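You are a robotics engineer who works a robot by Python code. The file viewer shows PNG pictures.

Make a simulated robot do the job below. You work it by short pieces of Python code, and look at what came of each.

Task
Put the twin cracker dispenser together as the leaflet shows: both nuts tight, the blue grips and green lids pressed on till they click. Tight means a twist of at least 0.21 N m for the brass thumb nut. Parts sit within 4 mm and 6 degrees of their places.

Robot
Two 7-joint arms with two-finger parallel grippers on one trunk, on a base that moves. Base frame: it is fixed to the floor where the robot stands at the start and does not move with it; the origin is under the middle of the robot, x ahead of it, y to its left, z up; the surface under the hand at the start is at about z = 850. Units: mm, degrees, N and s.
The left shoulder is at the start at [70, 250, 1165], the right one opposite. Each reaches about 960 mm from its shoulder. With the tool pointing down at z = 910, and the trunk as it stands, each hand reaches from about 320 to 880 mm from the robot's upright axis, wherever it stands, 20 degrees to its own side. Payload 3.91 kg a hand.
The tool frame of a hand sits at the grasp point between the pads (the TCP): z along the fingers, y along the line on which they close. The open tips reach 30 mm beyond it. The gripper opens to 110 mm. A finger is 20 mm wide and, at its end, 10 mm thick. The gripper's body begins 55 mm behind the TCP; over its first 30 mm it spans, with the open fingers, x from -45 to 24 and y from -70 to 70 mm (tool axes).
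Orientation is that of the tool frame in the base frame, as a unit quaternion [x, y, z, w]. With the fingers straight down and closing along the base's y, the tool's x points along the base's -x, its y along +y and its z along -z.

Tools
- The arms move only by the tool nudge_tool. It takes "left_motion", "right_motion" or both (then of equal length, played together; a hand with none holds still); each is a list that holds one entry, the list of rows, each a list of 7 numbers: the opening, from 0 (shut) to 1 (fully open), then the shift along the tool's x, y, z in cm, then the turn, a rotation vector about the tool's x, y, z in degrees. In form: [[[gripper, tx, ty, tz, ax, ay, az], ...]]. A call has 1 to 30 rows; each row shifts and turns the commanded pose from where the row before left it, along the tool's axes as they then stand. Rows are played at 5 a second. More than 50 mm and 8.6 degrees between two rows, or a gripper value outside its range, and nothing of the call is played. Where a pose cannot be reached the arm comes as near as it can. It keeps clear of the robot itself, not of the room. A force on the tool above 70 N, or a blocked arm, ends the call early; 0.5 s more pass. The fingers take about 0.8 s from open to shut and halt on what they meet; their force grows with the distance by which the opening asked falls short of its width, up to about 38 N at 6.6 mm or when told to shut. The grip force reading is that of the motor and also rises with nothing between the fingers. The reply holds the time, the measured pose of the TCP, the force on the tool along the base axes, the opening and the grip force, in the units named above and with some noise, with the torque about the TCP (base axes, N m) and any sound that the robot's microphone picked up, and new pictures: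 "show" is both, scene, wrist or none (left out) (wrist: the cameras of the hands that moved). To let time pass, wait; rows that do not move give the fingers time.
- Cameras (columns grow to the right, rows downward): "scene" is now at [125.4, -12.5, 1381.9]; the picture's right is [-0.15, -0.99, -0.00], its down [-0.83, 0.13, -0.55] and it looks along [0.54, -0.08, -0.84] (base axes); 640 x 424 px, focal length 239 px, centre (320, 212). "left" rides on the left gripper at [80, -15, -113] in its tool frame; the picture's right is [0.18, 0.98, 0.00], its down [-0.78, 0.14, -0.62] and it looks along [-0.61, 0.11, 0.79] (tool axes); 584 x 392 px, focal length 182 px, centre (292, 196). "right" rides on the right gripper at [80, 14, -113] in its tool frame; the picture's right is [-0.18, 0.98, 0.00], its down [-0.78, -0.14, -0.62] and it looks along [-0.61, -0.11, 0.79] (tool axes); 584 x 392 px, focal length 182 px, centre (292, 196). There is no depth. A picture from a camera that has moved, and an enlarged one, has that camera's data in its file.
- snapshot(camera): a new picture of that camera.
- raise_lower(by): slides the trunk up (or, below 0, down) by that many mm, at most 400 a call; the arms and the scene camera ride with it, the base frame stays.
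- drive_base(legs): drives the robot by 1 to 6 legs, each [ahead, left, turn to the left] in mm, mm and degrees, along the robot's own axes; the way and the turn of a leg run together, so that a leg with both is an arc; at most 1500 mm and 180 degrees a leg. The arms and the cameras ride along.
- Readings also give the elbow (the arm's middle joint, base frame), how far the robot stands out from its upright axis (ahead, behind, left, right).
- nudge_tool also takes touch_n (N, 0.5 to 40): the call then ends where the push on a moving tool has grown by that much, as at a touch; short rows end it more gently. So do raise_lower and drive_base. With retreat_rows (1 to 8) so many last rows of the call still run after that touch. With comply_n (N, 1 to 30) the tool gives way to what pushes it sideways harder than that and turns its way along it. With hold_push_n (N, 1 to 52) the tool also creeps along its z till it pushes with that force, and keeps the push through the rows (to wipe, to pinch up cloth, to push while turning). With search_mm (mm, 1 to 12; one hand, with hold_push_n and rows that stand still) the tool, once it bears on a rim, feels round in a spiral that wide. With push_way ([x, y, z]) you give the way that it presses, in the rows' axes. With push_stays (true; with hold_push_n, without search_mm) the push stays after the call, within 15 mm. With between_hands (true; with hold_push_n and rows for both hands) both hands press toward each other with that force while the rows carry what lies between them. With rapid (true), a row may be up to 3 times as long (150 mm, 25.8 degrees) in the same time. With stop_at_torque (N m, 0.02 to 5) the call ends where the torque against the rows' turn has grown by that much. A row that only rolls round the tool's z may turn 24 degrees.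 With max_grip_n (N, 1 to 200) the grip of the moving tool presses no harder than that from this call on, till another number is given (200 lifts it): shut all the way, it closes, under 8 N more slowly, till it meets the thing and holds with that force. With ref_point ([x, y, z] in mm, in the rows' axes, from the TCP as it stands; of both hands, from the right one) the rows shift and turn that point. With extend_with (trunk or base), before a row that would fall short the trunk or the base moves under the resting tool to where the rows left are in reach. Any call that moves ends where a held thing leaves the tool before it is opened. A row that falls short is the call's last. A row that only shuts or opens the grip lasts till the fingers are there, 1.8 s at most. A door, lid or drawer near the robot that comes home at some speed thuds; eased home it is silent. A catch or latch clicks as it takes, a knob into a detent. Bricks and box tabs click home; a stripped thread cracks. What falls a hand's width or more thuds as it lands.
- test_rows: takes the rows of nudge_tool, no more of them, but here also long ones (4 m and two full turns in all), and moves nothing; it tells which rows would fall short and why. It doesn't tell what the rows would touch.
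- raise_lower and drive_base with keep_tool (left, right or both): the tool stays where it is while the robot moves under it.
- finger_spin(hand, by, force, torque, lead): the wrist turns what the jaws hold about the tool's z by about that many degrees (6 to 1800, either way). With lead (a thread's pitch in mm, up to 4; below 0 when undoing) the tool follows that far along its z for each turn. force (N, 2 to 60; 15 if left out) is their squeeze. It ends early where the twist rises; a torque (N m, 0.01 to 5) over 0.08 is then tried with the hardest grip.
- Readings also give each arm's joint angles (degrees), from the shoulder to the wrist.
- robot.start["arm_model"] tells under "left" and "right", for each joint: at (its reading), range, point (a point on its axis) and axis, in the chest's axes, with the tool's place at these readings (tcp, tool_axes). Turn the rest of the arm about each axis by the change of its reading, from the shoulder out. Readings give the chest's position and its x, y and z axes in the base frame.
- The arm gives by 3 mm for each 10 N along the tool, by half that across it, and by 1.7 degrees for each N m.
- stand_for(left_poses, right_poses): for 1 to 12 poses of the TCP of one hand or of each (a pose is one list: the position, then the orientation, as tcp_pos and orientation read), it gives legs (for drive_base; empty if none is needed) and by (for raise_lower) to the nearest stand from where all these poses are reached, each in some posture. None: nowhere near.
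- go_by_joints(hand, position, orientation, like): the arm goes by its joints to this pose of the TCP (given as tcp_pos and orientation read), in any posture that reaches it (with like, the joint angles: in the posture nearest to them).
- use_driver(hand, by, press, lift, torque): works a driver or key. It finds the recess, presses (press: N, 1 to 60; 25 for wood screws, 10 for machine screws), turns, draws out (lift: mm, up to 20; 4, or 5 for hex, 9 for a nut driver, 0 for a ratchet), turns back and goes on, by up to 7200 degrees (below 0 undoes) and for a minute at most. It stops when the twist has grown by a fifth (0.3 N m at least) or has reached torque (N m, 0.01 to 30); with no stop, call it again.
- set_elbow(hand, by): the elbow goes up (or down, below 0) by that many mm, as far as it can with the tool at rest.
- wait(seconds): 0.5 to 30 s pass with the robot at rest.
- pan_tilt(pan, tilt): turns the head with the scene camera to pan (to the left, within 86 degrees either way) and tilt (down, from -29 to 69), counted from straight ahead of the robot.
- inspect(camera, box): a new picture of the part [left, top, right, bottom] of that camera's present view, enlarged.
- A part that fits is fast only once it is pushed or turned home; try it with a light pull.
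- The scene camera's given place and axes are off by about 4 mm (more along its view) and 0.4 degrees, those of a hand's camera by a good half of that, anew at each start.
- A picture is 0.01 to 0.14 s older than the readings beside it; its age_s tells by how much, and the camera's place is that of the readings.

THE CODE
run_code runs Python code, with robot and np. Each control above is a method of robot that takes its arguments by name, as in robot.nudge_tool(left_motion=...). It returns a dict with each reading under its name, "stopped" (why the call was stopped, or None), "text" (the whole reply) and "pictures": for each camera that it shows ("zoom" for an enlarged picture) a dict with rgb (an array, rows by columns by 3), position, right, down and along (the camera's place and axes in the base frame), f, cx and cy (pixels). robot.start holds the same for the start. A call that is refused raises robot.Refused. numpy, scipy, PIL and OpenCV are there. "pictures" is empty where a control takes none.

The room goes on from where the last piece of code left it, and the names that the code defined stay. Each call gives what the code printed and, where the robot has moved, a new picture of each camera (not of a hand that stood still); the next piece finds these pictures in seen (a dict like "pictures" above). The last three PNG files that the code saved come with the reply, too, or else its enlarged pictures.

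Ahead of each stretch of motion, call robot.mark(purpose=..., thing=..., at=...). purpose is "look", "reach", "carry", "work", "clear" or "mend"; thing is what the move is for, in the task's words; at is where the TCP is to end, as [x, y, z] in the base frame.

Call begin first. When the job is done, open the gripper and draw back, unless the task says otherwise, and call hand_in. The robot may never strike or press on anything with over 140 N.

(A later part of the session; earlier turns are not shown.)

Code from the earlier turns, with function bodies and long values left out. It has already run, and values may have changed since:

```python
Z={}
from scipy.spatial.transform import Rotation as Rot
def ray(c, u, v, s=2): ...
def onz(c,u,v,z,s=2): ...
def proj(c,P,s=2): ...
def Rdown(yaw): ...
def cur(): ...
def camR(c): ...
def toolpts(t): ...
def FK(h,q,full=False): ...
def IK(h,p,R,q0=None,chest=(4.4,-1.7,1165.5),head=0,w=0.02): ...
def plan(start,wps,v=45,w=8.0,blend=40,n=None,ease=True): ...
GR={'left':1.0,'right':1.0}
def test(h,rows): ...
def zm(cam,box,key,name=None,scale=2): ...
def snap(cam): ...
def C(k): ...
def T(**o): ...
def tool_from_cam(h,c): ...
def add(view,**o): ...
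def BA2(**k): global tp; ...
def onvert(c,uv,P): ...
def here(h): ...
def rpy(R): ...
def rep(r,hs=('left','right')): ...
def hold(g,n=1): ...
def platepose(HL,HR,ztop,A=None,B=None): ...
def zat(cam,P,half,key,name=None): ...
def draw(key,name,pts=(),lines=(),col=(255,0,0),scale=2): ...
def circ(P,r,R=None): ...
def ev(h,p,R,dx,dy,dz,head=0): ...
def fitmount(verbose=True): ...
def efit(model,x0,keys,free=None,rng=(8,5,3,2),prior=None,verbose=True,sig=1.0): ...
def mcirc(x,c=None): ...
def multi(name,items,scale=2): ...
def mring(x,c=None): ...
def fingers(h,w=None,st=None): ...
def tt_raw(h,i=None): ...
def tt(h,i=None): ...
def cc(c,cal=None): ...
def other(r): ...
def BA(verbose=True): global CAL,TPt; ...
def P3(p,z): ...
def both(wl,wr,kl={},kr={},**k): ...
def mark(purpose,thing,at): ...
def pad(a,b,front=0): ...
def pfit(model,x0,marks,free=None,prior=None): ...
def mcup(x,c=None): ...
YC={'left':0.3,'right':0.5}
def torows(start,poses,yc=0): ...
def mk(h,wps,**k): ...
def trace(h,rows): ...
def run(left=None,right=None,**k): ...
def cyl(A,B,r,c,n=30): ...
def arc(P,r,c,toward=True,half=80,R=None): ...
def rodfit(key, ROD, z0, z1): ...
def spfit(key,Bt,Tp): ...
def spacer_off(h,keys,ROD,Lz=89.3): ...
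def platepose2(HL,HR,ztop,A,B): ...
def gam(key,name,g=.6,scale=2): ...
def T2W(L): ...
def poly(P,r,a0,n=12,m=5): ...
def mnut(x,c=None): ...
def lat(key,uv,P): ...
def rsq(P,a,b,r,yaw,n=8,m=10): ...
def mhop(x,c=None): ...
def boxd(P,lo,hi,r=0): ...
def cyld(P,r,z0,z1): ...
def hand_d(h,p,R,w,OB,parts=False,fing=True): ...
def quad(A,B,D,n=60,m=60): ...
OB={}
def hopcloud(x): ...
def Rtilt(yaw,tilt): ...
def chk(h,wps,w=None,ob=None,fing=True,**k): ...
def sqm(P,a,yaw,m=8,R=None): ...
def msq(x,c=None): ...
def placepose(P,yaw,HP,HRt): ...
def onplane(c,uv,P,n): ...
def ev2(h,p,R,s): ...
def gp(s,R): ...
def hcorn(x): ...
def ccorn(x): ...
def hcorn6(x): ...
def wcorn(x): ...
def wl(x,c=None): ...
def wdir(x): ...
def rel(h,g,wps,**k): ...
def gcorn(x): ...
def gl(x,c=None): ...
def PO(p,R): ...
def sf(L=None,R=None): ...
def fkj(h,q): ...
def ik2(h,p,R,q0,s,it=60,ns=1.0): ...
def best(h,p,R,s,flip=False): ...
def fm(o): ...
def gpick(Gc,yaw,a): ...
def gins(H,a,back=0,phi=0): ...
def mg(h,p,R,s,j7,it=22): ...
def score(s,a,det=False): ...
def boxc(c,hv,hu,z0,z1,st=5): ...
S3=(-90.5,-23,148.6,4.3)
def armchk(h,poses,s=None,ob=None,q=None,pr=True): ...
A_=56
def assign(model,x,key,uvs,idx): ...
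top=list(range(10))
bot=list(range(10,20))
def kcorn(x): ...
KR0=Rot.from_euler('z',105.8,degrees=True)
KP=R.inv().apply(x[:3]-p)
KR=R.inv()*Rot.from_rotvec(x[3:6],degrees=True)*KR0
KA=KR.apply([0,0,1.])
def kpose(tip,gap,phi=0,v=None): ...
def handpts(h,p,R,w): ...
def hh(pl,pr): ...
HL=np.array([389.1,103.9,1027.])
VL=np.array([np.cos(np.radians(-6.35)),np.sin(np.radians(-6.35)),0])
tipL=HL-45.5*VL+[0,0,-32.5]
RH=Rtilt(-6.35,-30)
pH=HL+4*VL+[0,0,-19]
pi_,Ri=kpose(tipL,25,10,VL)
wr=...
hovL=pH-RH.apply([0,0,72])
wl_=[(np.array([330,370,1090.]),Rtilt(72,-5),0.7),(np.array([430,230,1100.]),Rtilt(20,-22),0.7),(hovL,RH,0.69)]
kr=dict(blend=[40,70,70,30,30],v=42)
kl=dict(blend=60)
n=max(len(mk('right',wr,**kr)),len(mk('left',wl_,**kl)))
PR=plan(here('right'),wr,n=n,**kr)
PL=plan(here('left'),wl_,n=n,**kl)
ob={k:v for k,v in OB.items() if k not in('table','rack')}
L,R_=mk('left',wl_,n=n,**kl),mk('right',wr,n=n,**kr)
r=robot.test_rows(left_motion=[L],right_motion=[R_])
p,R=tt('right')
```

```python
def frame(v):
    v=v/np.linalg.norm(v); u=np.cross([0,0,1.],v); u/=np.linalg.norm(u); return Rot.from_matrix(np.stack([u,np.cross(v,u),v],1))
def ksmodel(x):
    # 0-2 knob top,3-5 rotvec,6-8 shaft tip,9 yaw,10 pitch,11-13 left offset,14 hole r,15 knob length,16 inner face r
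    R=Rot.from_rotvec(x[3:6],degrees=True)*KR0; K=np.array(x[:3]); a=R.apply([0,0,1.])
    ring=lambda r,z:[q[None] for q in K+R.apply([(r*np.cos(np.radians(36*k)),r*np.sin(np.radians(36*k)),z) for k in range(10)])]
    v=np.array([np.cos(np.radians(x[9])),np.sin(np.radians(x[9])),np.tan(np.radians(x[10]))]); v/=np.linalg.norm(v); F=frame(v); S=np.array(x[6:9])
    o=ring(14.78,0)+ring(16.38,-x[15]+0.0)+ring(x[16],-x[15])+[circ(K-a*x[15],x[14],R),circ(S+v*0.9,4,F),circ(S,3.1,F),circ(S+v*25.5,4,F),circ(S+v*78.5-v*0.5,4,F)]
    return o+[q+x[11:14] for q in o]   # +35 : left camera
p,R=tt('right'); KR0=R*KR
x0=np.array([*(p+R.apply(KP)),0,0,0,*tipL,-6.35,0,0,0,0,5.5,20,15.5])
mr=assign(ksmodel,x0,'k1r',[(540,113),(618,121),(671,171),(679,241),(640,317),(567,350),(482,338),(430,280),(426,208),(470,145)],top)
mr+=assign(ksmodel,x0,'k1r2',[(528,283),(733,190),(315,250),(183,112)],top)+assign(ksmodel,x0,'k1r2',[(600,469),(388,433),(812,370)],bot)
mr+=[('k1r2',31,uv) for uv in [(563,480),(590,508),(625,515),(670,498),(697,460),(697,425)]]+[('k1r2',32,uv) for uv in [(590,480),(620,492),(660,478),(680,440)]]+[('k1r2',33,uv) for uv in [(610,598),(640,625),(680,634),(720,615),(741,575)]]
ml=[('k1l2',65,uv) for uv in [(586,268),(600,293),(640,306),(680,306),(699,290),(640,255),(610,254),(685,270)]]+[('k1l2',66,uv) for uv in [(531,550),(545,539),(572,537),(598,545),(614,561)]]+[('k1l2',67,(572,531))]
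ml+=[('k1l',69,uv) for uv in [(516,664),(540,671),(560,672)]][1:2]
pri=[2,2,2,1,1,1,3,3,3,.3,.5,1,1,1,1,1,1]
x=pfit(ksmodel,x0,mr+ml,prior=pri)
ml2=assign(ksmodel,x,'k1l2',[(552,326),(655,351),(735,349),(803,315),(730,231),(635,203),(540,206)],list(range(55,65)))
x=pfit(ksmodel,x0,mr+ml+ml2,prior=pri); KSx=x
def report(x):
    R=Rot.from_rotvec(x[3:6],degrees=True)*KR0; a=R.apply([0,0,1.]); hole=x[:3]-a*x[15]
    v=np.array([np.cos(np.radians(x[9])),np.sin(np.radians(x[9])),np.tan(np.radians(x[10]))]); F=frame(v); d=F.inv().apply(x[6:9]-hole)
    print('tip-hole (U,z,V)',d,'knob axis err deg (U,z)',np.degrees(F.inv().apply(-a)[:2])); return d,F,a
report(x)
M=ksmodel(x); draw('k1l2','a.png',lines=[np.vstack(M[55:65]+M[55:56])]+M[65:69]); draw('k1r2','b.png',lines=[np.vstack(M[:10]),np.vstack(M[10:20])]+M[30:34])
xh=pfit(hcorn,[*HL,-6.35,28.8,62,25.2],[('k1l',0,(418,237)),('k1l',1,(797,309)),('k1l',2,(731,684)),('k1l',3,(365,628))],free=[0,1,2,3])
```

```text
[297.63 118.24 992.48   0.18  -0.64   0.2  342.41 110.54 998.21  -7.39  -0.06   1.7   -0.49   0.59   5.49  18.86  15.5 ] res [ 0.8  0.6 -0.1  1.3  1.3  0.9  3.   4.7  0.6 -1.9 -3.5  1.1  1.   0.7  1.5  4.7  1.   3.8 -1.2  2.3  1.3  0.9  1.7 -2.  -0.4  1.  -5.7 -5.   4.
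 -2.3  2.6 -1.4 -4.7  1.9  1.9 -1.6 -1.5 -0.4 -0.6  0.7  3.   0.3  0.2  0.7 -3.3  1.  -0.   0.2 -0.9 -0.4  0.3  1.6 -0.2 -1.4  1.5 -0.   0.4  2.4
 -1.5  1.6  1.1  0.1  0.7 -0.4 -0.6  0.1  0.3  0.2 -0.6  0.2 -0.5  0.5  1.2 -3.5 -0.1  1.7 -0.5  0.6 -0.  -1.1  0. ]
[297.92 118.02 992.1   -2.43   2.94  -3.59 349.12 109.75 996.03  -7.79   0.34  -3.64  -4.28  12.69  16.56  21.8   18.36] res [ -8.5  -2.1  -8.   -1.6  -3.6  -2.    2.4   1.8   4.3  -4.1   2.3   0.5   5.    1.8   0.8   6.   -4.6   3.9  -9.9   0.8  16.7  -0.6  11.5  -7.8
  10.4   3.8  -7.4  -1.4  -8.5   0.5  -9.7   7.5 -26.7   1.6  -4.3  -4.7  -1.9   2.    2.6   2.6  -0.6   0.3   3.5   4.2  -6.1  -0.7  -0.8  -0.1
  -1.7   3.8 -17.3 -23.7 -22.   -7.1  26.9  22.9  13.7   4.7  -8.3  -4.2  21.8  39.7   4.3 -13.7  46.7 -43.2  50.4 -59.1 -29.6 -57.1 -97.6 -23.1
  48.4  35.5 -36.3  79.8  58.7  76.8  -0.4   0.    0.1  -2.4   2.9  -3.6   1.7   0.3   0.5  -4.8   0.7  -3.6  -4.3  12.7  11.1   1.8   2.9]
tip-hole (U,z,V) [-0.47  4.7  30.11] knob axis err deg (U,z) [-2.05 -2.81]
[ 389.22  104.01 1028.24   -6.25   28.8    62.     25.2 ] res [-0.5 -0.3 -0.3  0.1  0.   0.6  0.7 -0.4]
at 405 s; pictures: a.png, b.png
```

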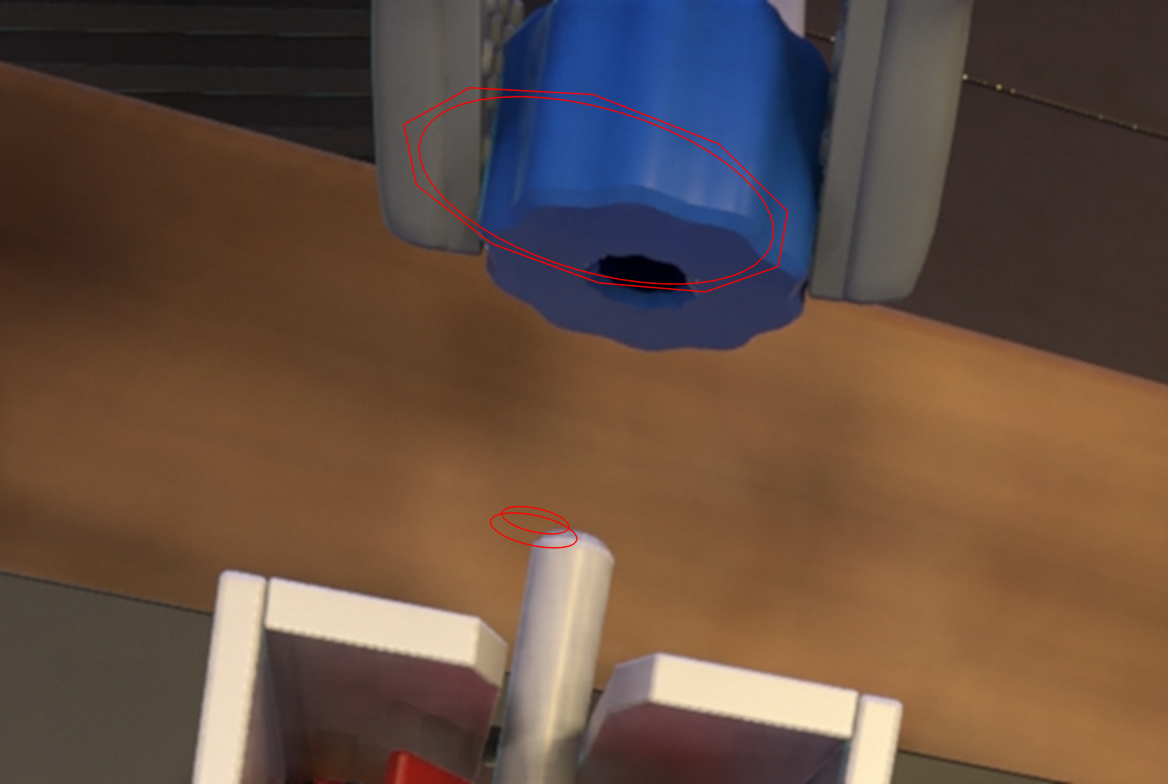

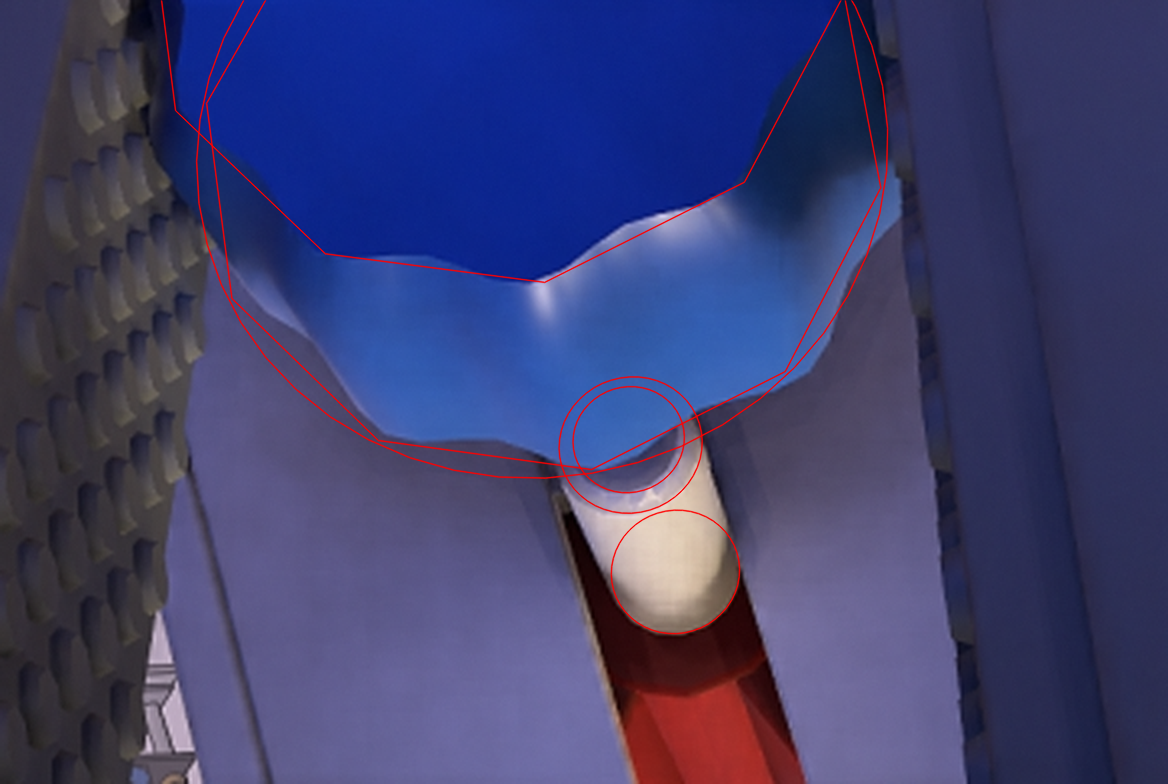

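```python
def assign(model,x,key,uvs,idx):
    M=model(x); P=proj(C(key),np.vstack([M[i] for i in idx])); return [(key,idx[int(np.linalg.norm(P-uv,axis=1).argmin())],uv) for uv in uvs]
x=pfit(ksmodel,x0,mr+ml,prior=pri); report(x)
ml2=assign(ksmodel,x,'k1l2',[(552,326),(655,351),(735,349),(803,315),(730,231),(635,203),(540,206)],list(range(55,65)))
x=pfit(ksmodel,x0,mr+ml+ml2,prior=pri); KSx=x; report(x)
M=ksmodel(x); draw('k1l2','a.png',lines=[np.vstack(M[55:65]+M[55:56])]+M[65:69]); draw('k1r2','b.png',lines=[np.vstack(M[:10]),np.vstack(M[10:20])]+M[30:34])
```

```text
[297.63 118.24 992.48   0.18  -0.64   0.2  342.41 110.54 998.21  -7.39  -0.06   1.7   -0.49   0.59   5.49  18.86  15.5 ] res [ 0.8  0.6 -0.1  1.3  1.3  0.9  3.   4.7  0.6 -1.9 -3.5  1.1  1.   0.7  1.5  4.7  1.   3.8 -1.2  2.3  1.3  0.9  1.7 -2.  -0.4  1.  -5.7 -5.   4.
 -2.3  2.6 -1.4 -4.7  1.9  1.9 -1.6 -1.5 -0.4 -0.6  0.7  3.   0.3  0.2  0.7 -3.3  1.  -0.   0.2 -0.9 -0.4  0.3  1.6 -0.2 -1.4  1.5 -0.   0.4  2.4
 -1.5  1.6  1.1  0.1  0.7 -0.4 -0.6  0.1  0.3  0.2 -0.6  0.2 -0.5  0.5  1.2 -3.5 -0.1  1.7 -0.5  0.6 -0.  -1.1  0. ]
tip-hole (U,z,V) [-2.33  5.52 26.55] knob axis err deg (U,z) [1.39 0.77]
[297.69 118.22 992.41   0.49   0.39   0.34 343.34 110.4  997.9   -7.39   0.03   0.78  -0.35   0.92   5.57  19.65  15.65] res [ 0.7 -0.9 -0.1  0.3  1.3  0.8  2.8  5.2  0.3 -1.1 -3.7  1.7  0.9  0.9  1.4  4.3  0.8  2.7 -1.4  0.8  0.7  2.6  0.8  0.1 -0.6  1.5 -5.9 -6.1  4.9
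 -3.2  5.  -3.1 -5.2  2.1  1.6 -1.6 -1.4 -0.3 -0.7  0.4  2.9  0.5  0.4  0.6 -3.5  1.   0.   0.2 -1.1 -0.5 -0.6  0.5 -0.5  0.1  1.1 -0.5  0.9  2.4
 -1.5  1.5  1.   0.   0.6 -0.3  7.   1.7 -6.5 -0.1  1.3  0.  -9.2  6.7  7.2 -2.6  0.3 -2.7 -3.  -0.8 -0.5  0.1  0.3  0.5  0.4  0.3 -0.2  0.5  1.1
 -3.5  0.1  0.8 -0.3  0.9  0.1 -0.4  0.1]
tip-hole (U,z,V) [-2.41  5.6  26.64] knob axis err deg (U,z) [ 1.54 -0.37]
at 405 s; pictures: a.png, b.png
```

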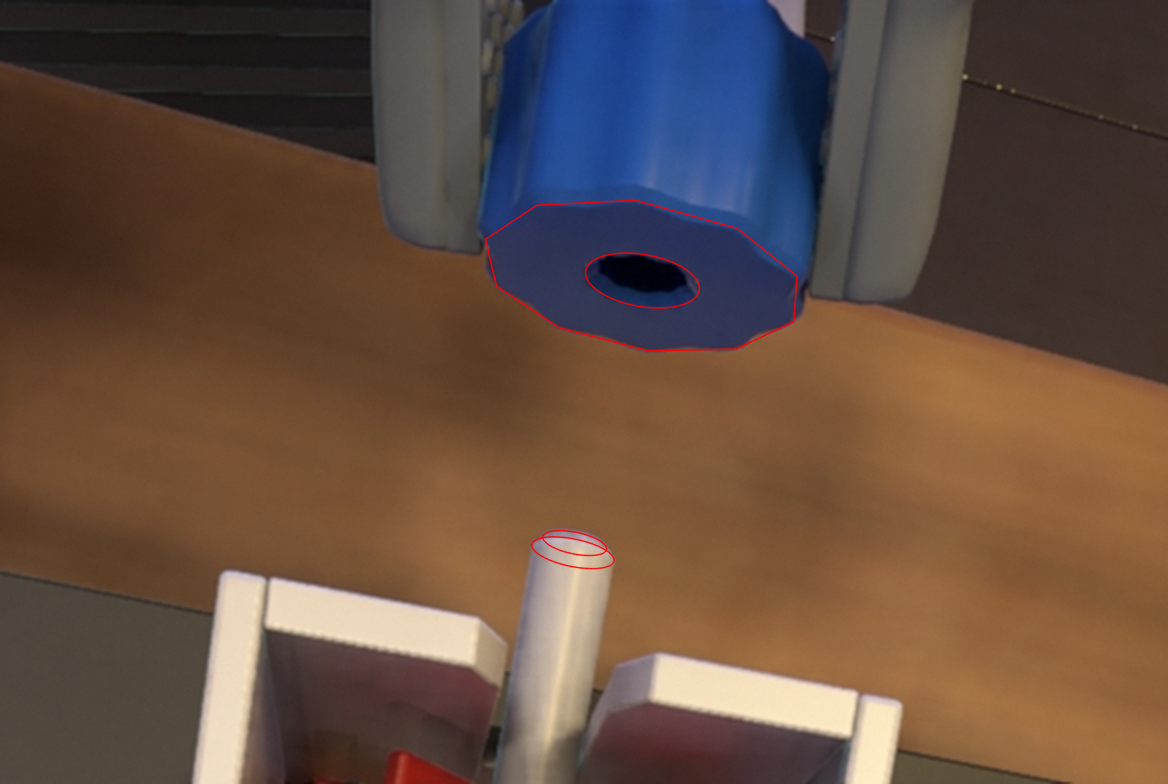

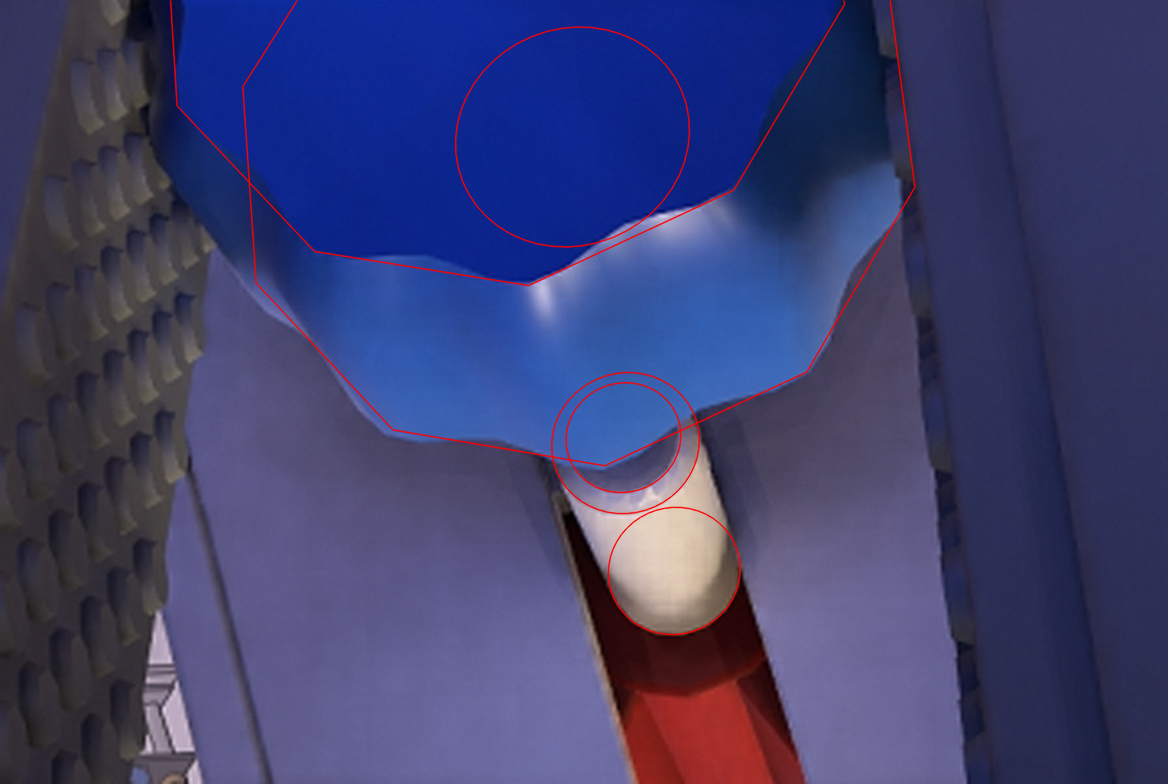

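```python
x=KSx; Rk=Rot.from_rotvec(x[3:6],degrees=True)*KR0; hole=x[:3]-Rk.apply([0,0,x[15]])
VP=np.array([np.cos(np.radians(-6.6)),np.sin(np.radians(-6.6)),0]); UP=np.cross([0,0,1.],VP)
p,R=tt('right'); dR=Rot.from_euler('z',-0.6,degrees=True)
p1=(x[6:9]-4*VP)+dR.apply(p-hole); R1=dR*R; print(p1-p)
RH=Rtilt(-6.25,-30); pH=xh[:3]+4*VL+[0,0,-19.5]
L,R_=both([(pH,RH,0.63)],[(p1-6*VP,R1,0),(p1,R1,0)],kl=dict(v=18),kr=dict(v=6,blend=3))
print(len(L)); r=robot.test_rows(left_motion=[L],right_motion=[R_]); print(r['text'])
mark('reach','white housing',pH)
run(left=L,right=R_)
zat('left',HL-20*VL+[0,0,-15],130,'k1l3','a.png')
zat('left',tipL,50,'k1l4','b.png')
zat('right',tipL,50,'k1r3','c.png')
```

```text
[22.13 -5.09  5.61]
6
every row is in reach
left meas-pred [-0.06  0.01 -0.33] rot [ 0.31  0.31 -0.02]
right meas-pred [-0.41 -1.83 -0.99] rot [-0.2  -0.48  0.08]
t 406.6 stopped: None
left [ 393.15  103.57 1008.51] rpy [ 0.32 30.34 -6.11] F [0.3, -0.4, 0.5] T [0.03, -0.04, -0.01] w 68.9 gf 0.1 
   q [78.6, 26.5, -95.0, 94.1, -75.6, 97.2, -121.7] elb [311.5, 413.8, 1235.6]
right [ 313.35  109.39 1015.18] rpy [ 11.89 -33.73 -13.39] F [0.0, -1.3, 0.1] T [0.01, 0.02, -0.02] w 30.7 gf 38.2 
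   q [86.6, -3.3, -110.7, 116.6, -133.3, 92.2, -39.9] elb [391.9, -202.5, 1282.5]
at 407 s; pictures: scene, right, left, a.png, b.png, c.png
```

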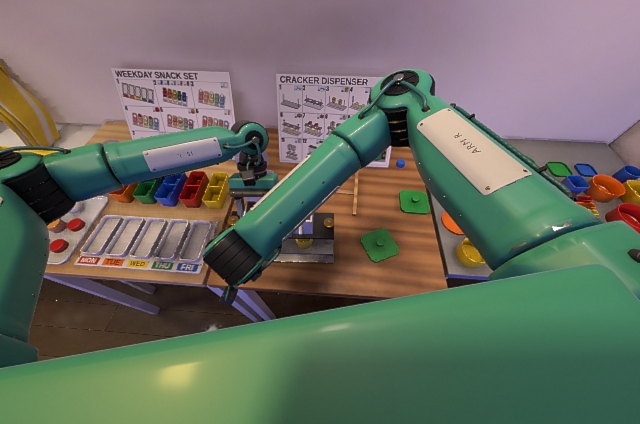

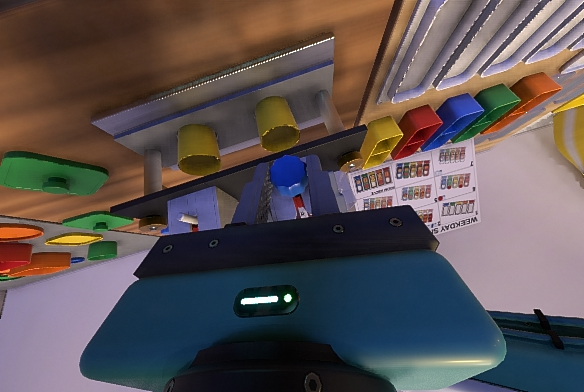

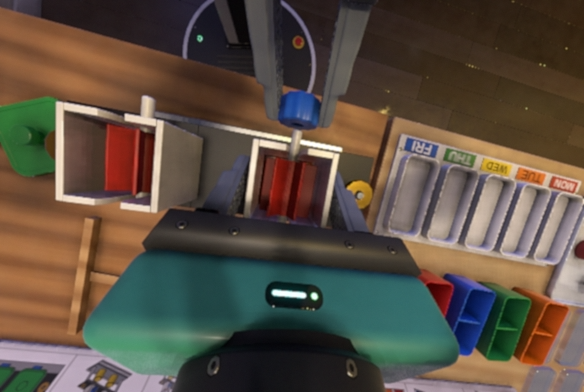

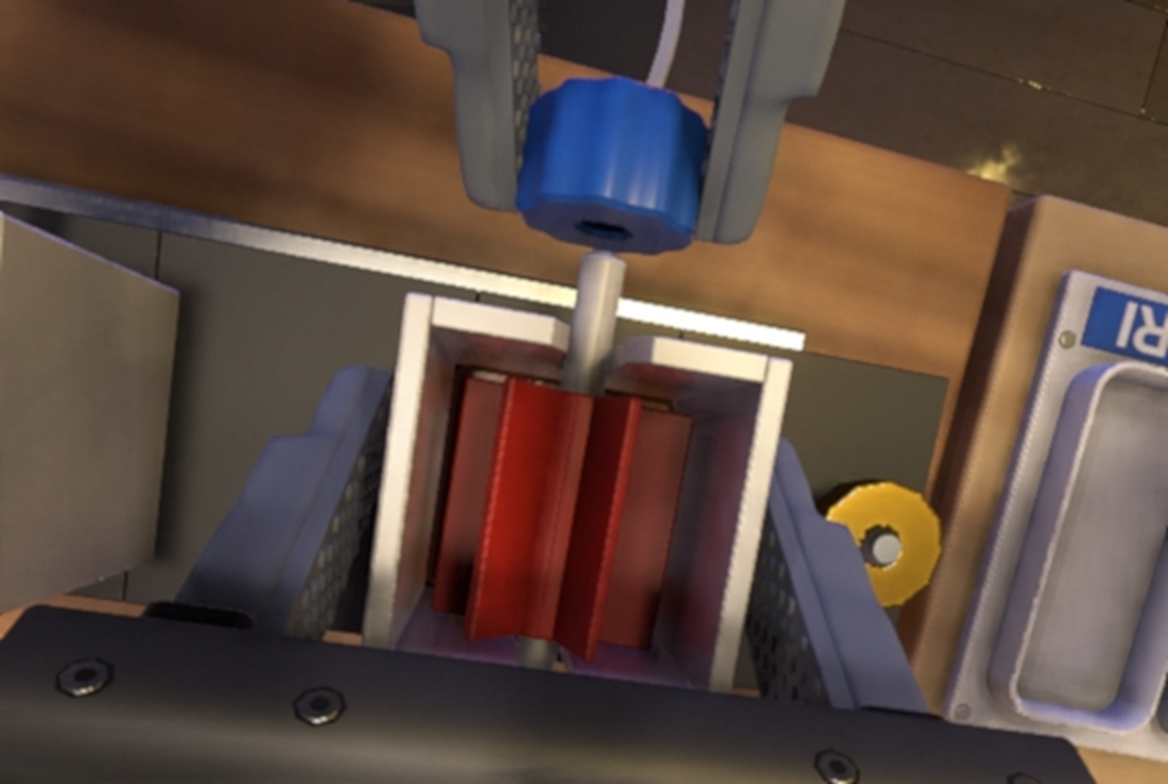

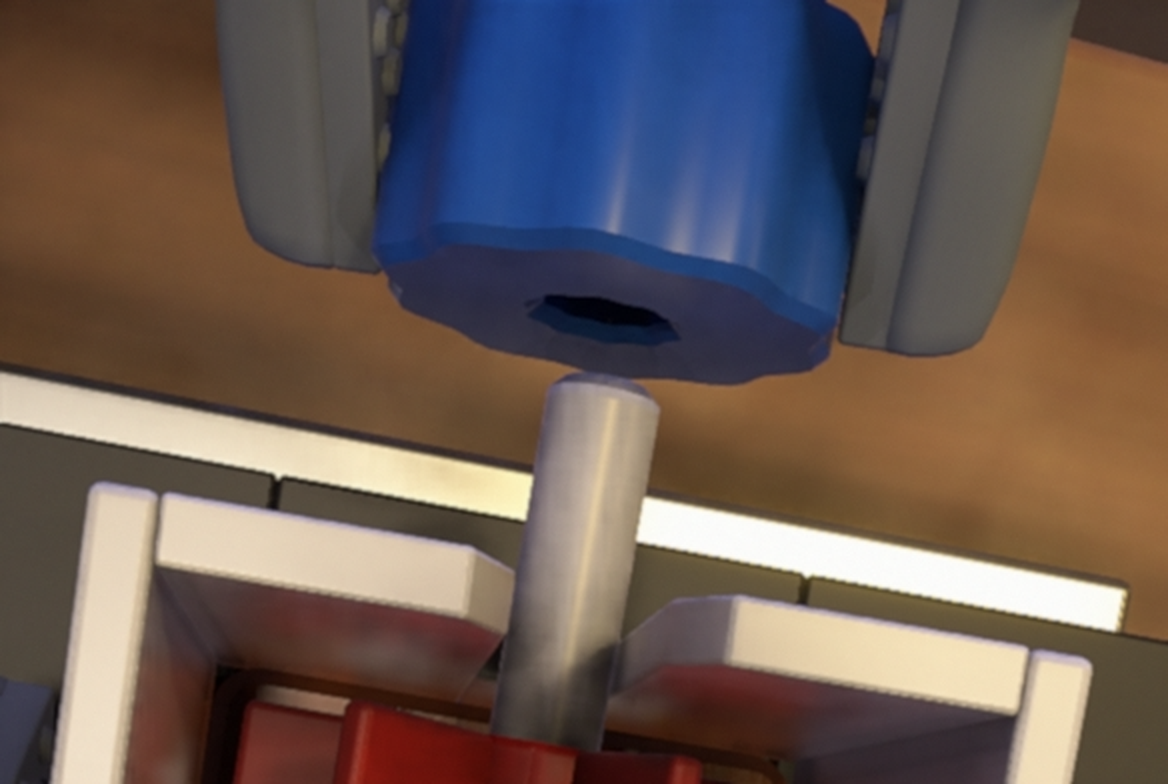

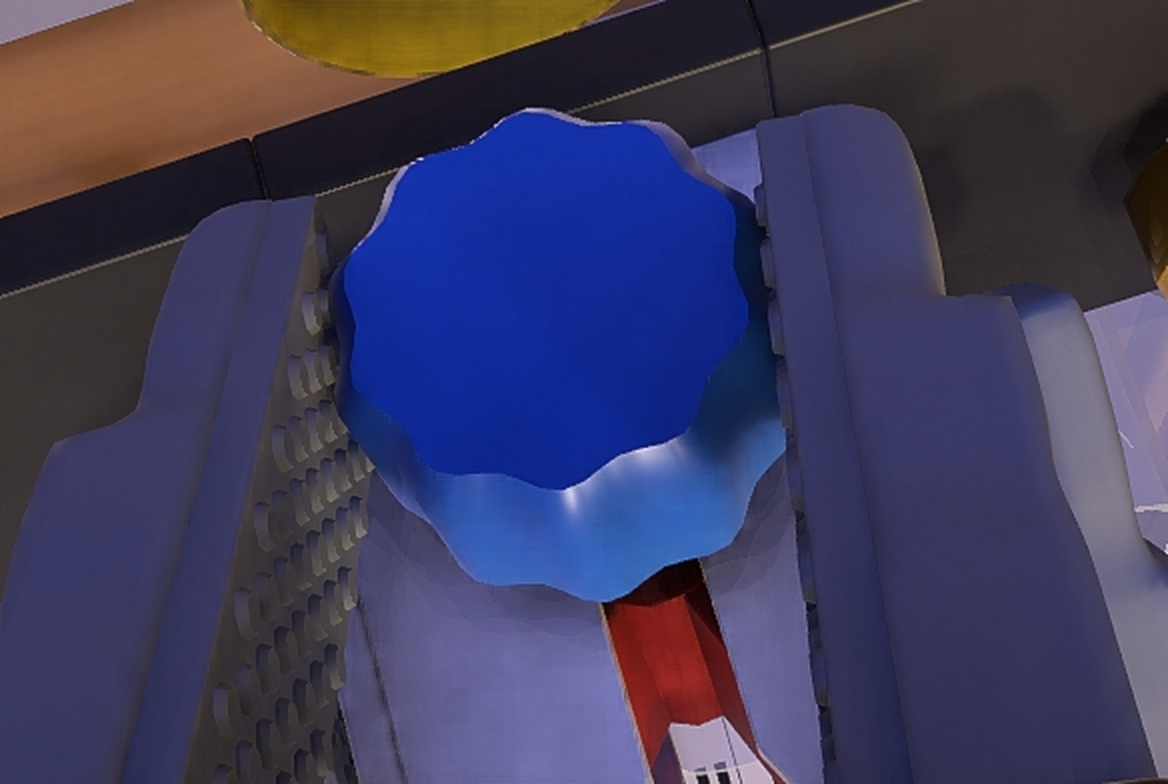

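```python
def onV(key,uv,P0,v):
    o,d=ray(C(key),*uv); return o+d*((P0-o)@v)/(d@v)
tip=KSx[6:9]
p,R=tt('right'); i0=Z['k1r2']['st']; p0,R0=tt('right',i0); holeT=R0.inv().apply(hole-p0); hole2=p+R.apply(holeT); print('predicted tip-hole',(tip-hole2)@UP,(tip-hole2)[2],(tip-hole2)@VP)
for a,b in (((690,695),(655,606)),((622,688),(612,597))):
    A=onV('k1r2',a,tip+25.5*VP,VP); B=onV('k1r3',b,tip+25.5*VP,VP); print('hub vertex now-before U,z',(B-A)@UP,(B-A)[2])
cl=C('k1l4'); h_=onz(cl,603.5,319.5,996); t_=onz(cl,604,398,996); print('left: tip-hole U,V',(t_-h_)@UP,(t_-h_)@VP-0.9)
xh2=pfit(hcorn,xh,[('k1l3',0,(406,294)),('k1l3',1,(791,360)),('k1l4',0,(90,483)),('k1l4',1,(1091,659))],free=[0,1,2,3])
pl,Rl=tt('left'); print('housing in left tool',Rl.inv().apply(xh2[:3]+[0,0,-19]-pl),Rl.inv().apply(xh2[:3]+[0,0,-35]-pl))
```

```text
predicted tip-hole 1.134825132734034 0.3829803075656173 3.9677875973755943
hub vertex now-before U,z -0.201255595563779 -0.13785933691838181
hub vertex now-before U,z 0.08930607728364849 -0.5241873047569925
left: tip-hole U,V 0.9132654984914098 4.303511932104861
[ 389.39  103.99 1027.69   -6.2    28.8    62.     25.2 ] res [ 0.6 -0.7  0.6  0.8 -0.2  0.3 -0.2 -0.3]
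housing in left tool [3.36 0.01 1.76] [-4.72 -0.07 15.56]
at 407 s; pictures: none, as the robot has not moved
```

```python
mark('work','white housing',tt('left')[0])
run(left=hold(0.0,2),max_grip_n=200)
p,R=tt('right'); pK0=p+0.9*UP+4.2*VP   # hole mouth at shaft tip
p2=pK0+13*VP
mark('work','blue grip',p2)
rows=mk('right',[(p+0.9*UP+1.5*VP,R,0),(p2,R,0)],v=2.5,blend=0.5,ease=False)
run(right=rows,touch_n=5)
r=cur(); print('left F',r['left_wrist_force'],'depth',(tt('right')[0]-pK0)@VP); print(r['text'][-300:])
zat('left',tipL,70,'k1l5','a.png')
```

```text
left meas-pred [-0.21 -0.02 -0.48] rot [-0.15  0.11  0.04]
t 407.6 stopped: None
left [ 393.05  103.56 1008.28] rpy [ 0.14 30.44 -6.16] F [0.4, 0.6, 0.5] T [0.02, -0.04, 0.0] w 57.2 gf 38.4 
   q [78.6, 26.5, -94.9, 94.1, -75.5, 97.2, -121.9] elb [311.5, 413.8, 1235.6]
right meas-pred [-1.56  1.79  0.35] rot [0.   0.22 0.13]
t 409.3 stopped: None
right [ 329.51  109.01 1015.17] rpy [ 11.82 -33.49 -13.23] F [-2.9, -1.3, -0.3] T [-0.02, 0.06, -0.01] w 30.7 gf 37.6 
   q [87.2, -2.0, -110.6, 115.3, -133.2, 90.3, -41.9] elb [396.7, -207.5, 1285.3]
left F [1.6, 0.8, 0.0] depth 11.979673694036947
[250.0, -150.0]
trunk travel left (down, up): [-747.0, 193.0]
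robot x, y, heading: [-91.6, -30.1, 4.3]
stands out: [646.0, 290.0, 483.0, 312.0]
chest position: [-81.6, -25.8, 1312.2]
chest axes: [[0.9973, 0.0727, -0.004], [-0.0727, 0.9974, -0.0009], [0.004, 0.0012, 1.0]]
head pan, tilt: [-8.8, 56.6]
at 409 s; pictures: scene, right, left, a.png
```

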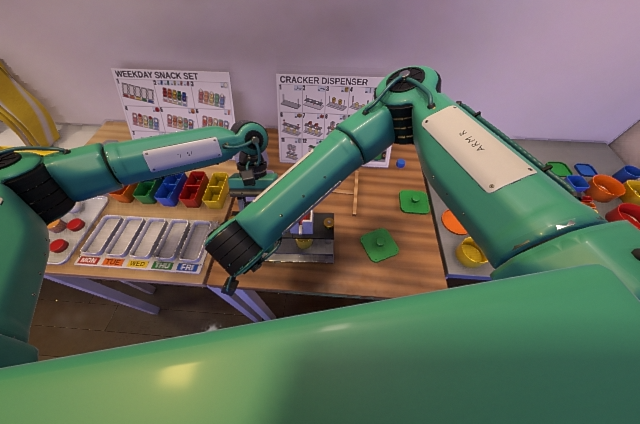

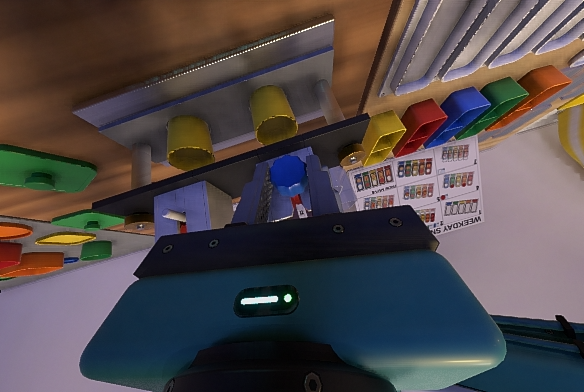

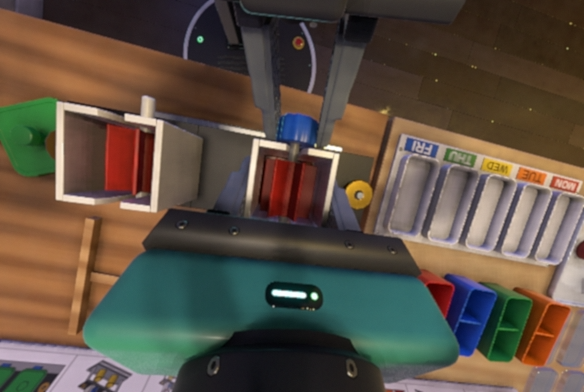

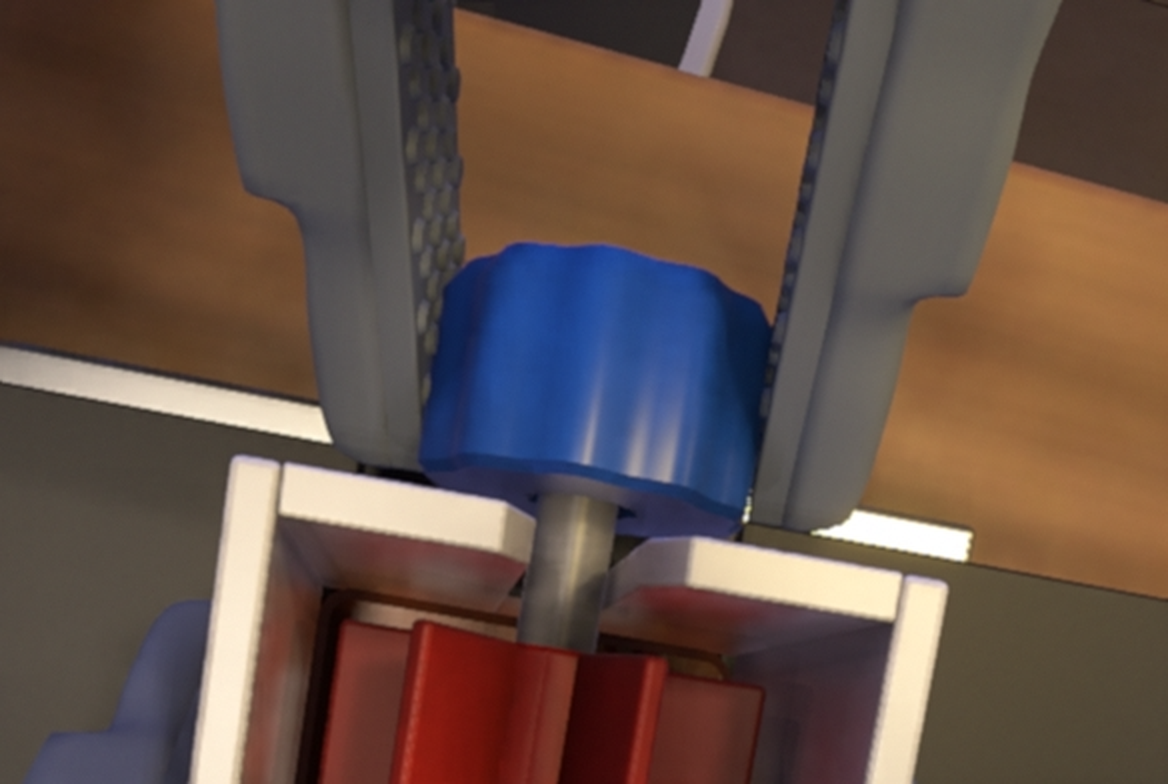

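```python
def kgap(key,hole_uv,hub_uv):
    c=C(key); return (onz(c,*hub_uv,1000)-onz(c,*hole_uv,996))@VP
print('free shaft length',kgap('k1l5',(578,507),(559,647)))
def shift(h,vs):
    p,R=tt(h); P=[];q=p.copy()
    for d in vs: q=q+d; P.append((q,R,GR[h]))
    return torows(here(h),P,YC[h])
mark('work','blue grip',tt('right')[0]+5*VP)
r=run(right=shift('right',[1.25*VP]*4)+hold(0,2),left=shift('left',[0*VP,-0.3*VP,-0.5*VP,-0.6*VP])+hold(0,2),touch_n=15)
print('depth',(tt('right')[0]-pK0)@VP); print([l for l in r['text'].split('\n') if 'ound' in l or 'lick' in l or 'mean' in l])
zat('left',tipL,70,'k1l6','a.png')
```

```text
free shaft length 14.056526183830304
left meas-pred [1.5  0.07 0.77] rot [-0.05  0.24 -0.19]
right meas-pred [-4.13  0.62  0.68] rot [ 0.05  0.55 -0.11]
t 410.7 stopped: None
left [ 392.61  103.81 1008.7 ] rpy [ 0.03 30.72 -6.47] F [5.2, 0.5, 0.7] T [-0.01, 0.22, -0.14] w 57.2 gf 38.0 
   q [78.5, 26.3, -94.9, 93.6, -75.3, 97.5, -122.3] elb [308.6, 414.4, 1237.7]
right [ 330.35  109.06 1015.85] rpy [ 11.73 -32.95 -13.29] F [-11.1, -0.4, 1.5] T [0.01, 0.01, 0.0] w 30.7 gf 37.9 
   q [87.2, -1.7, -110.4, 115.1, -132.7, 89.8, -42.3] elb [394.3, -214.3, 1287.8]
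    ['heard: snap']
depth 12.805414943434311
['left_mean force: [6.21, -0.19, -0.29]', 'right_mean force: [-10.51, 0.38, 0.57]']
at 411 s; pictures: scene, a.png
```

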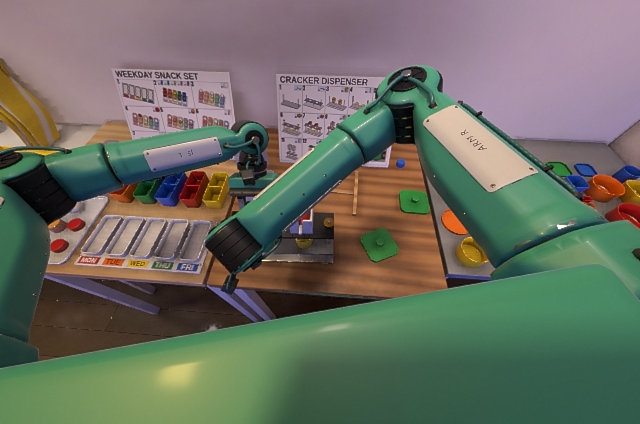

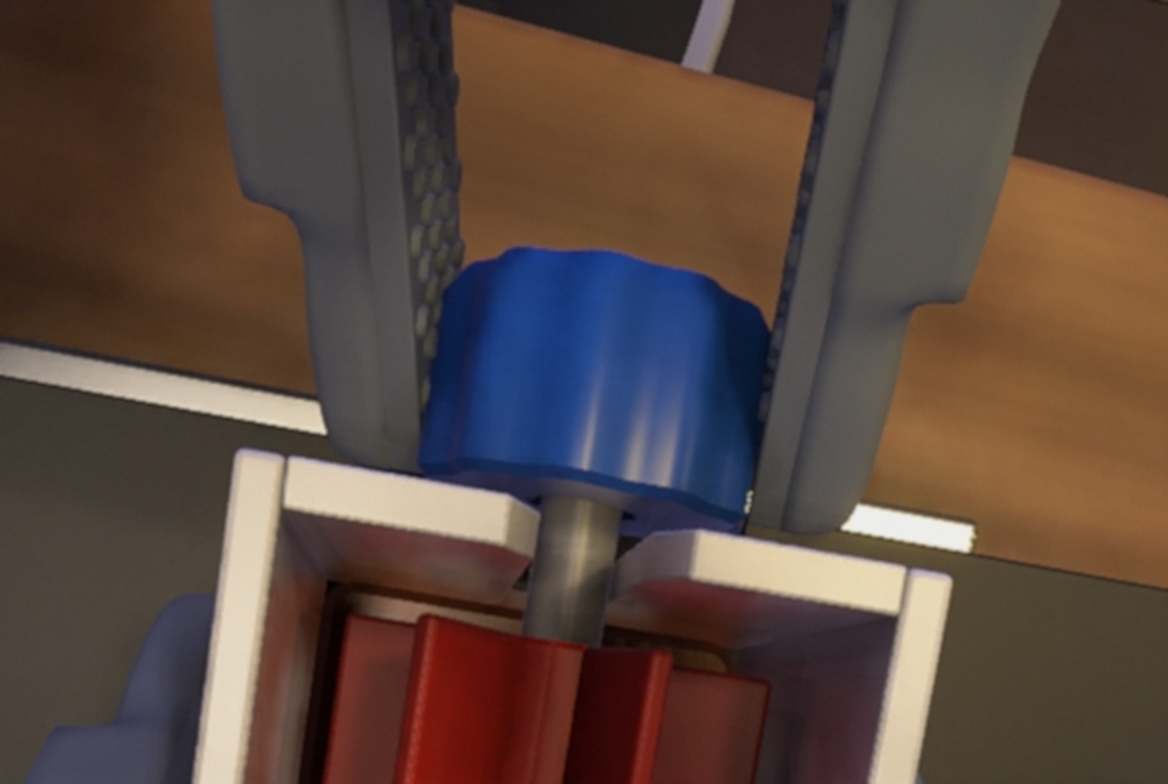

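```python
mark('work','blue grip',tt('right')[0]-6*VP)
r=run(right=shift('right',[-2.5*VP]*4+[-1.5*VP,-1.0*VP])+hold(0,2),left=shift('left',[0.7*VP,0.7*VP]+[0*VP]*4)+hold(0,2))
print('depth',(tt('right')[0]-pK0)@VP); print([l for l in r['text'].split('\n') if 'heard' in l or 'mean' in l])
zat('left',tipL,70,'k1l7','a.png')
```

```text
left meas-pred [-2.67  0.89  0.89] rot [ 0.09 -0.27 -0.12]
right meas-pred [ 5.73 -1.15 -0.69] rot [-0.06 -0.5  -0.3 ]
t 412.4 stopped: None
left [ 391.51  104.48 1009.52] rpy [ 0.17 30.46 -6.52] F [-3.9, 0.3, 0.3] T [0.02, 0.07, -0.03] w 57.2 gf 37.9 
   q [78.6, 26.5, -95.0, 94.3, -75.6, 97.2, -122.0] elb [312.9, 412.9, 1238.1]
right [ 323.66  109.35 1015.17] rpy [ 11.8  -33.45 -13.63] F [3.3, -1.5, -0.5] T [-0.02, -0.1, 0.03] w 30.7 gf 37.5 
   q [87.0, -2.5, -110.6, 115.6, -133.0, 91.0, -41.0] elb [392.8, -207.0, 1284.6]
depth 6.132332108012423
['left_mean force: [-3.58, 0.34, -0.02]', 'right_mean force: [3.93, -0.37, -0.49]']
at 412 s; pictures: scene, right, a.png
```

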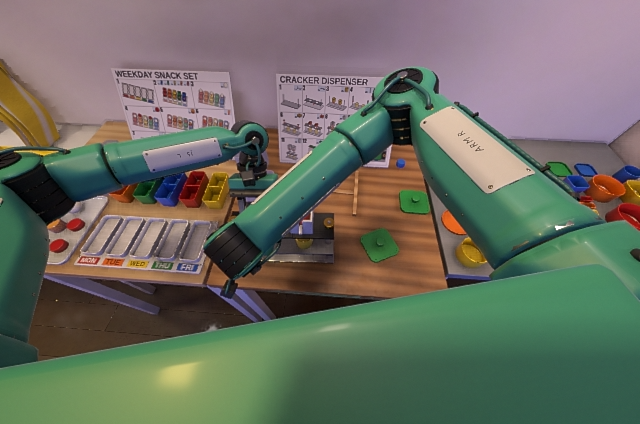

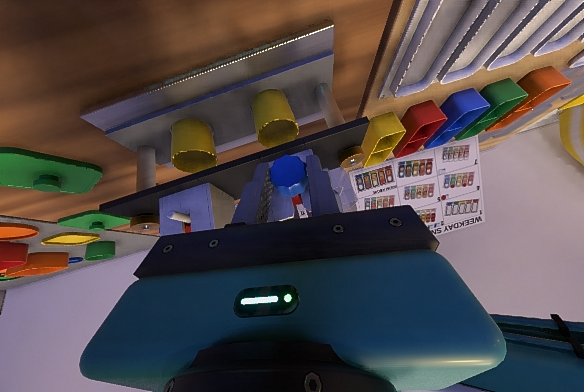

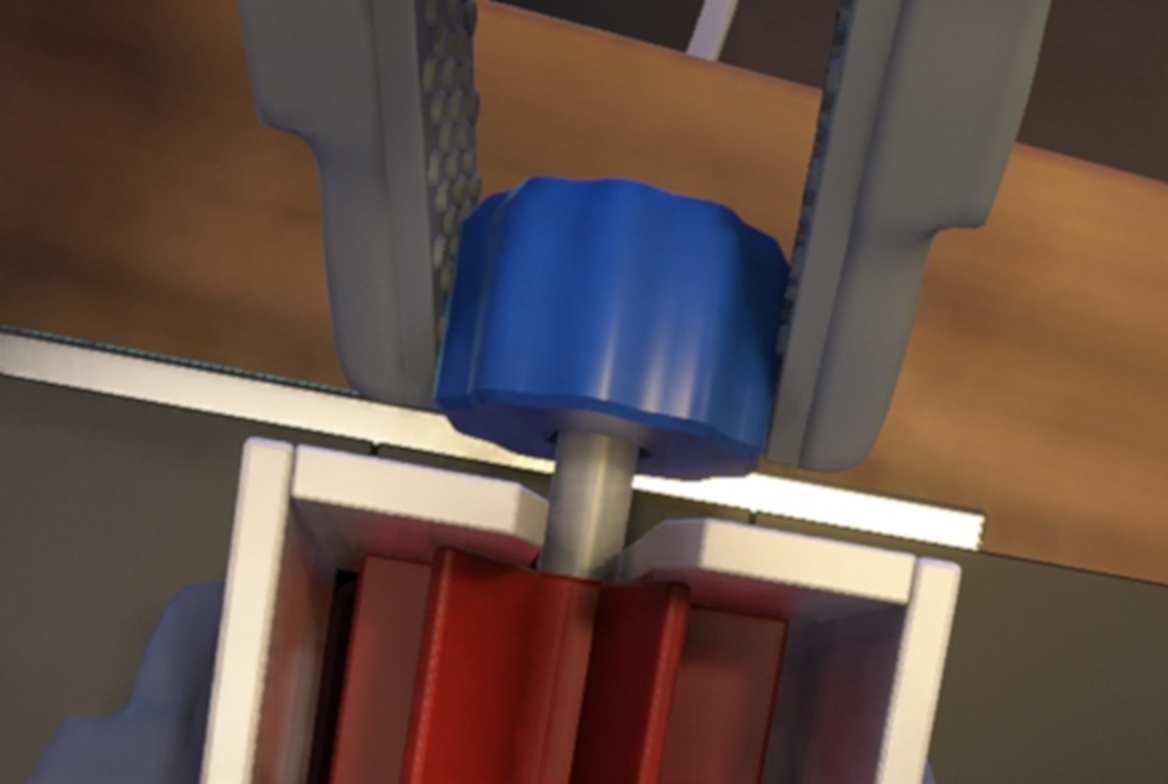

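```python
mark('work','blue grip',tt('right')[0]+4*VP)
r=run(right=shift('right',[2.3*VP,2.2*VP]))
zat('left',tipL,70,'k1l8','a.png')
def Rlean(yaw,az,lean):
    # wrist leans by 'lean' toward azimuth az
    ax=np.array([-np.sin(np.radians(az)),np.cos(np.radians(az)),0]); return Rot.from_rotvec(ax*lean,degrees=True)*Rdown(yaw)
print(rpy(Rlean(192.8,192.8,56)),rpy(Rtilt(192.8,-56)))
def armhand(hA,PA,hB,PB):
    q=np.array(cur()[hA+'_joint angles']); out=[]
    for (p,R,g),(pb,Rb,gb) in zip(PA,PB):
        q,e,m,j,P=ik2(hA,p,R,q,S3,14,0.1); a=P[3];b=P[5]; Q=handpts(hB,pb,Rb,gb*110)
        t=np.clip((Q-a)@(b-a)/((b-a)@(b-a)),0,1); out.append(round(np.linalg.norm(Q-a-t[:,None]*(b-a),axis=1).min()-55))
    return out
G2c=np.array([676.8,-395.0,849.5]); pg,Rg=gpick(G2c,192.5,A_); hov=pg+[-26,-6,42]
p,R=tt('right'); pl,Rl=tt('left')
wr=[(p-30*VP+[0,0,18],R,0.44),(np.array([275,-20,1085.]),Rlean(-50,180,32),0.44),(np.array([400,-250,1075.]),Rlean(-110,188,40),0.44),(hov+[-60,5,50],Rlean(-158,192,54),0.44),(hov,Rg,0.44)]
HR=np.array([375.7,-7.6,1027.]); RH=Rtilt(-6.6,-30); hovR=HR+4*VP+[0,0,-19]-RH.apply([0,0,76])
wl_=[(pl-Rl.apply([0,0,82]),Rl,0.69),(hovR,RH,0.69)]
kr=dict(blend=[14,60,80,40,30],v=45); kl=dict(blend=14)
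sR=(p,R,0.44); sL=(pl,Rl,0.69)
PR=plan(sR,wr,**kr); n=len(PR); PL=plan(sL,wl_,n=n,**kl); print(n)
ob={k:v for k,v in OB.items() if k not in('table',)}
print([hand_d('right',a,b,48,ob) for a,b,_ in PR]); print([hand_d('left',a,b,76,ob) for a,b,_ in PL])
print([hh(a,b)[0] for a,b in zip(PL,PR)]); print(armhand('right',PR,'left',PL))
armchk('right',PR); armchk('left',PL)
L=hold(0.69,1)+torows(sL,PL,YC['left']); R_=hold(0.44,1)+torows(sR,PR,YC['right'])
r=robot.test_rows(left_motion=[L],right_motion=[R_]); print(r['text'])
```

```text
right meas-pred [-0.33  0.27  0.09] rot [-0.04  0.2   0.15]
t 413.2 stopped: None
right [ 327.9   109.02 1015.23] rpy [ 11.7  -33.26 -13.42] F [0.4, 0.9, 0.5] T [-0.01, 0.0, -0.02] w 30.7 gf 38.3 
   q [86.3, -1.8, -110.1, 115.3, -133.5, 91.1, -42.1] elb [394.9, -211.2, 1277.6]
[   0.    56.  -167.2] [   0.    56.  -167.2]
24
[25.9, 35.6, 35.5, 41.8, 44.7, 46.9, 45.7, 44.5, 59.2, 69.1, 74.9, 88.7, 107.1, 127.3, 146.0, 153.2, 149.0, 124.2, 105.3, 94.9, 94.3, 72.6, 55.9, 42.1]
[8.5, 8.5, 8.5, 8.5, 8.5, 8.5, 8.5, 9.9, 15.8, 21.2, 23.0, 22.6, 22.1, 21.6, 21.1, 20.6, 20.1, 19.7, 19.2, 18.9, 18.4, 17.9, 19.1, 19.0]
[37.7, 57.0, 63.1, 64.9, 72.9, 86.0, 98.5, 111.1, 130.1, 149.6, 145.9, 150.4, 160.4, 168.0, 176.6, 192.8, 999, 999, 999, 999, 999, 999, 999, 999]
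[68, 86, 102, 120, 138, 154, 167, 178, 191, 200, 210, 224, 238, 248, 257, 265, 273, 282, 295, 308, 312, 317, 318, 319]
worst margin (np.float64(0.0), 0, np.int64(4), 206, 'hR') worst forearm (np.float64(0.0), 1, np.int64(5), 99, 'lids') max err 8.0 q end [  48.   62.  -76.   88. -163.   20.   64.]
worst margin (np.float64(0.0), 18, np.int64(6), 110, 'hL') worst forearm (np.float64(0.0), 18, np.int64(6), 110, 'hL') max err 0.0 q end [  93.    9. -106.   82.  -59.   91. -122.]
right hand would fall short: row 10, 11, 12 (row 10: joint 4 at its end (1 is at the shoulder); short by 6.0 mm and 1.0 degrees; another posture of the arm reaches the last pose; with extend_with the robot looks for a place from which the rows are in reach)
at 413 s; pictures: scene, right, a.png
```

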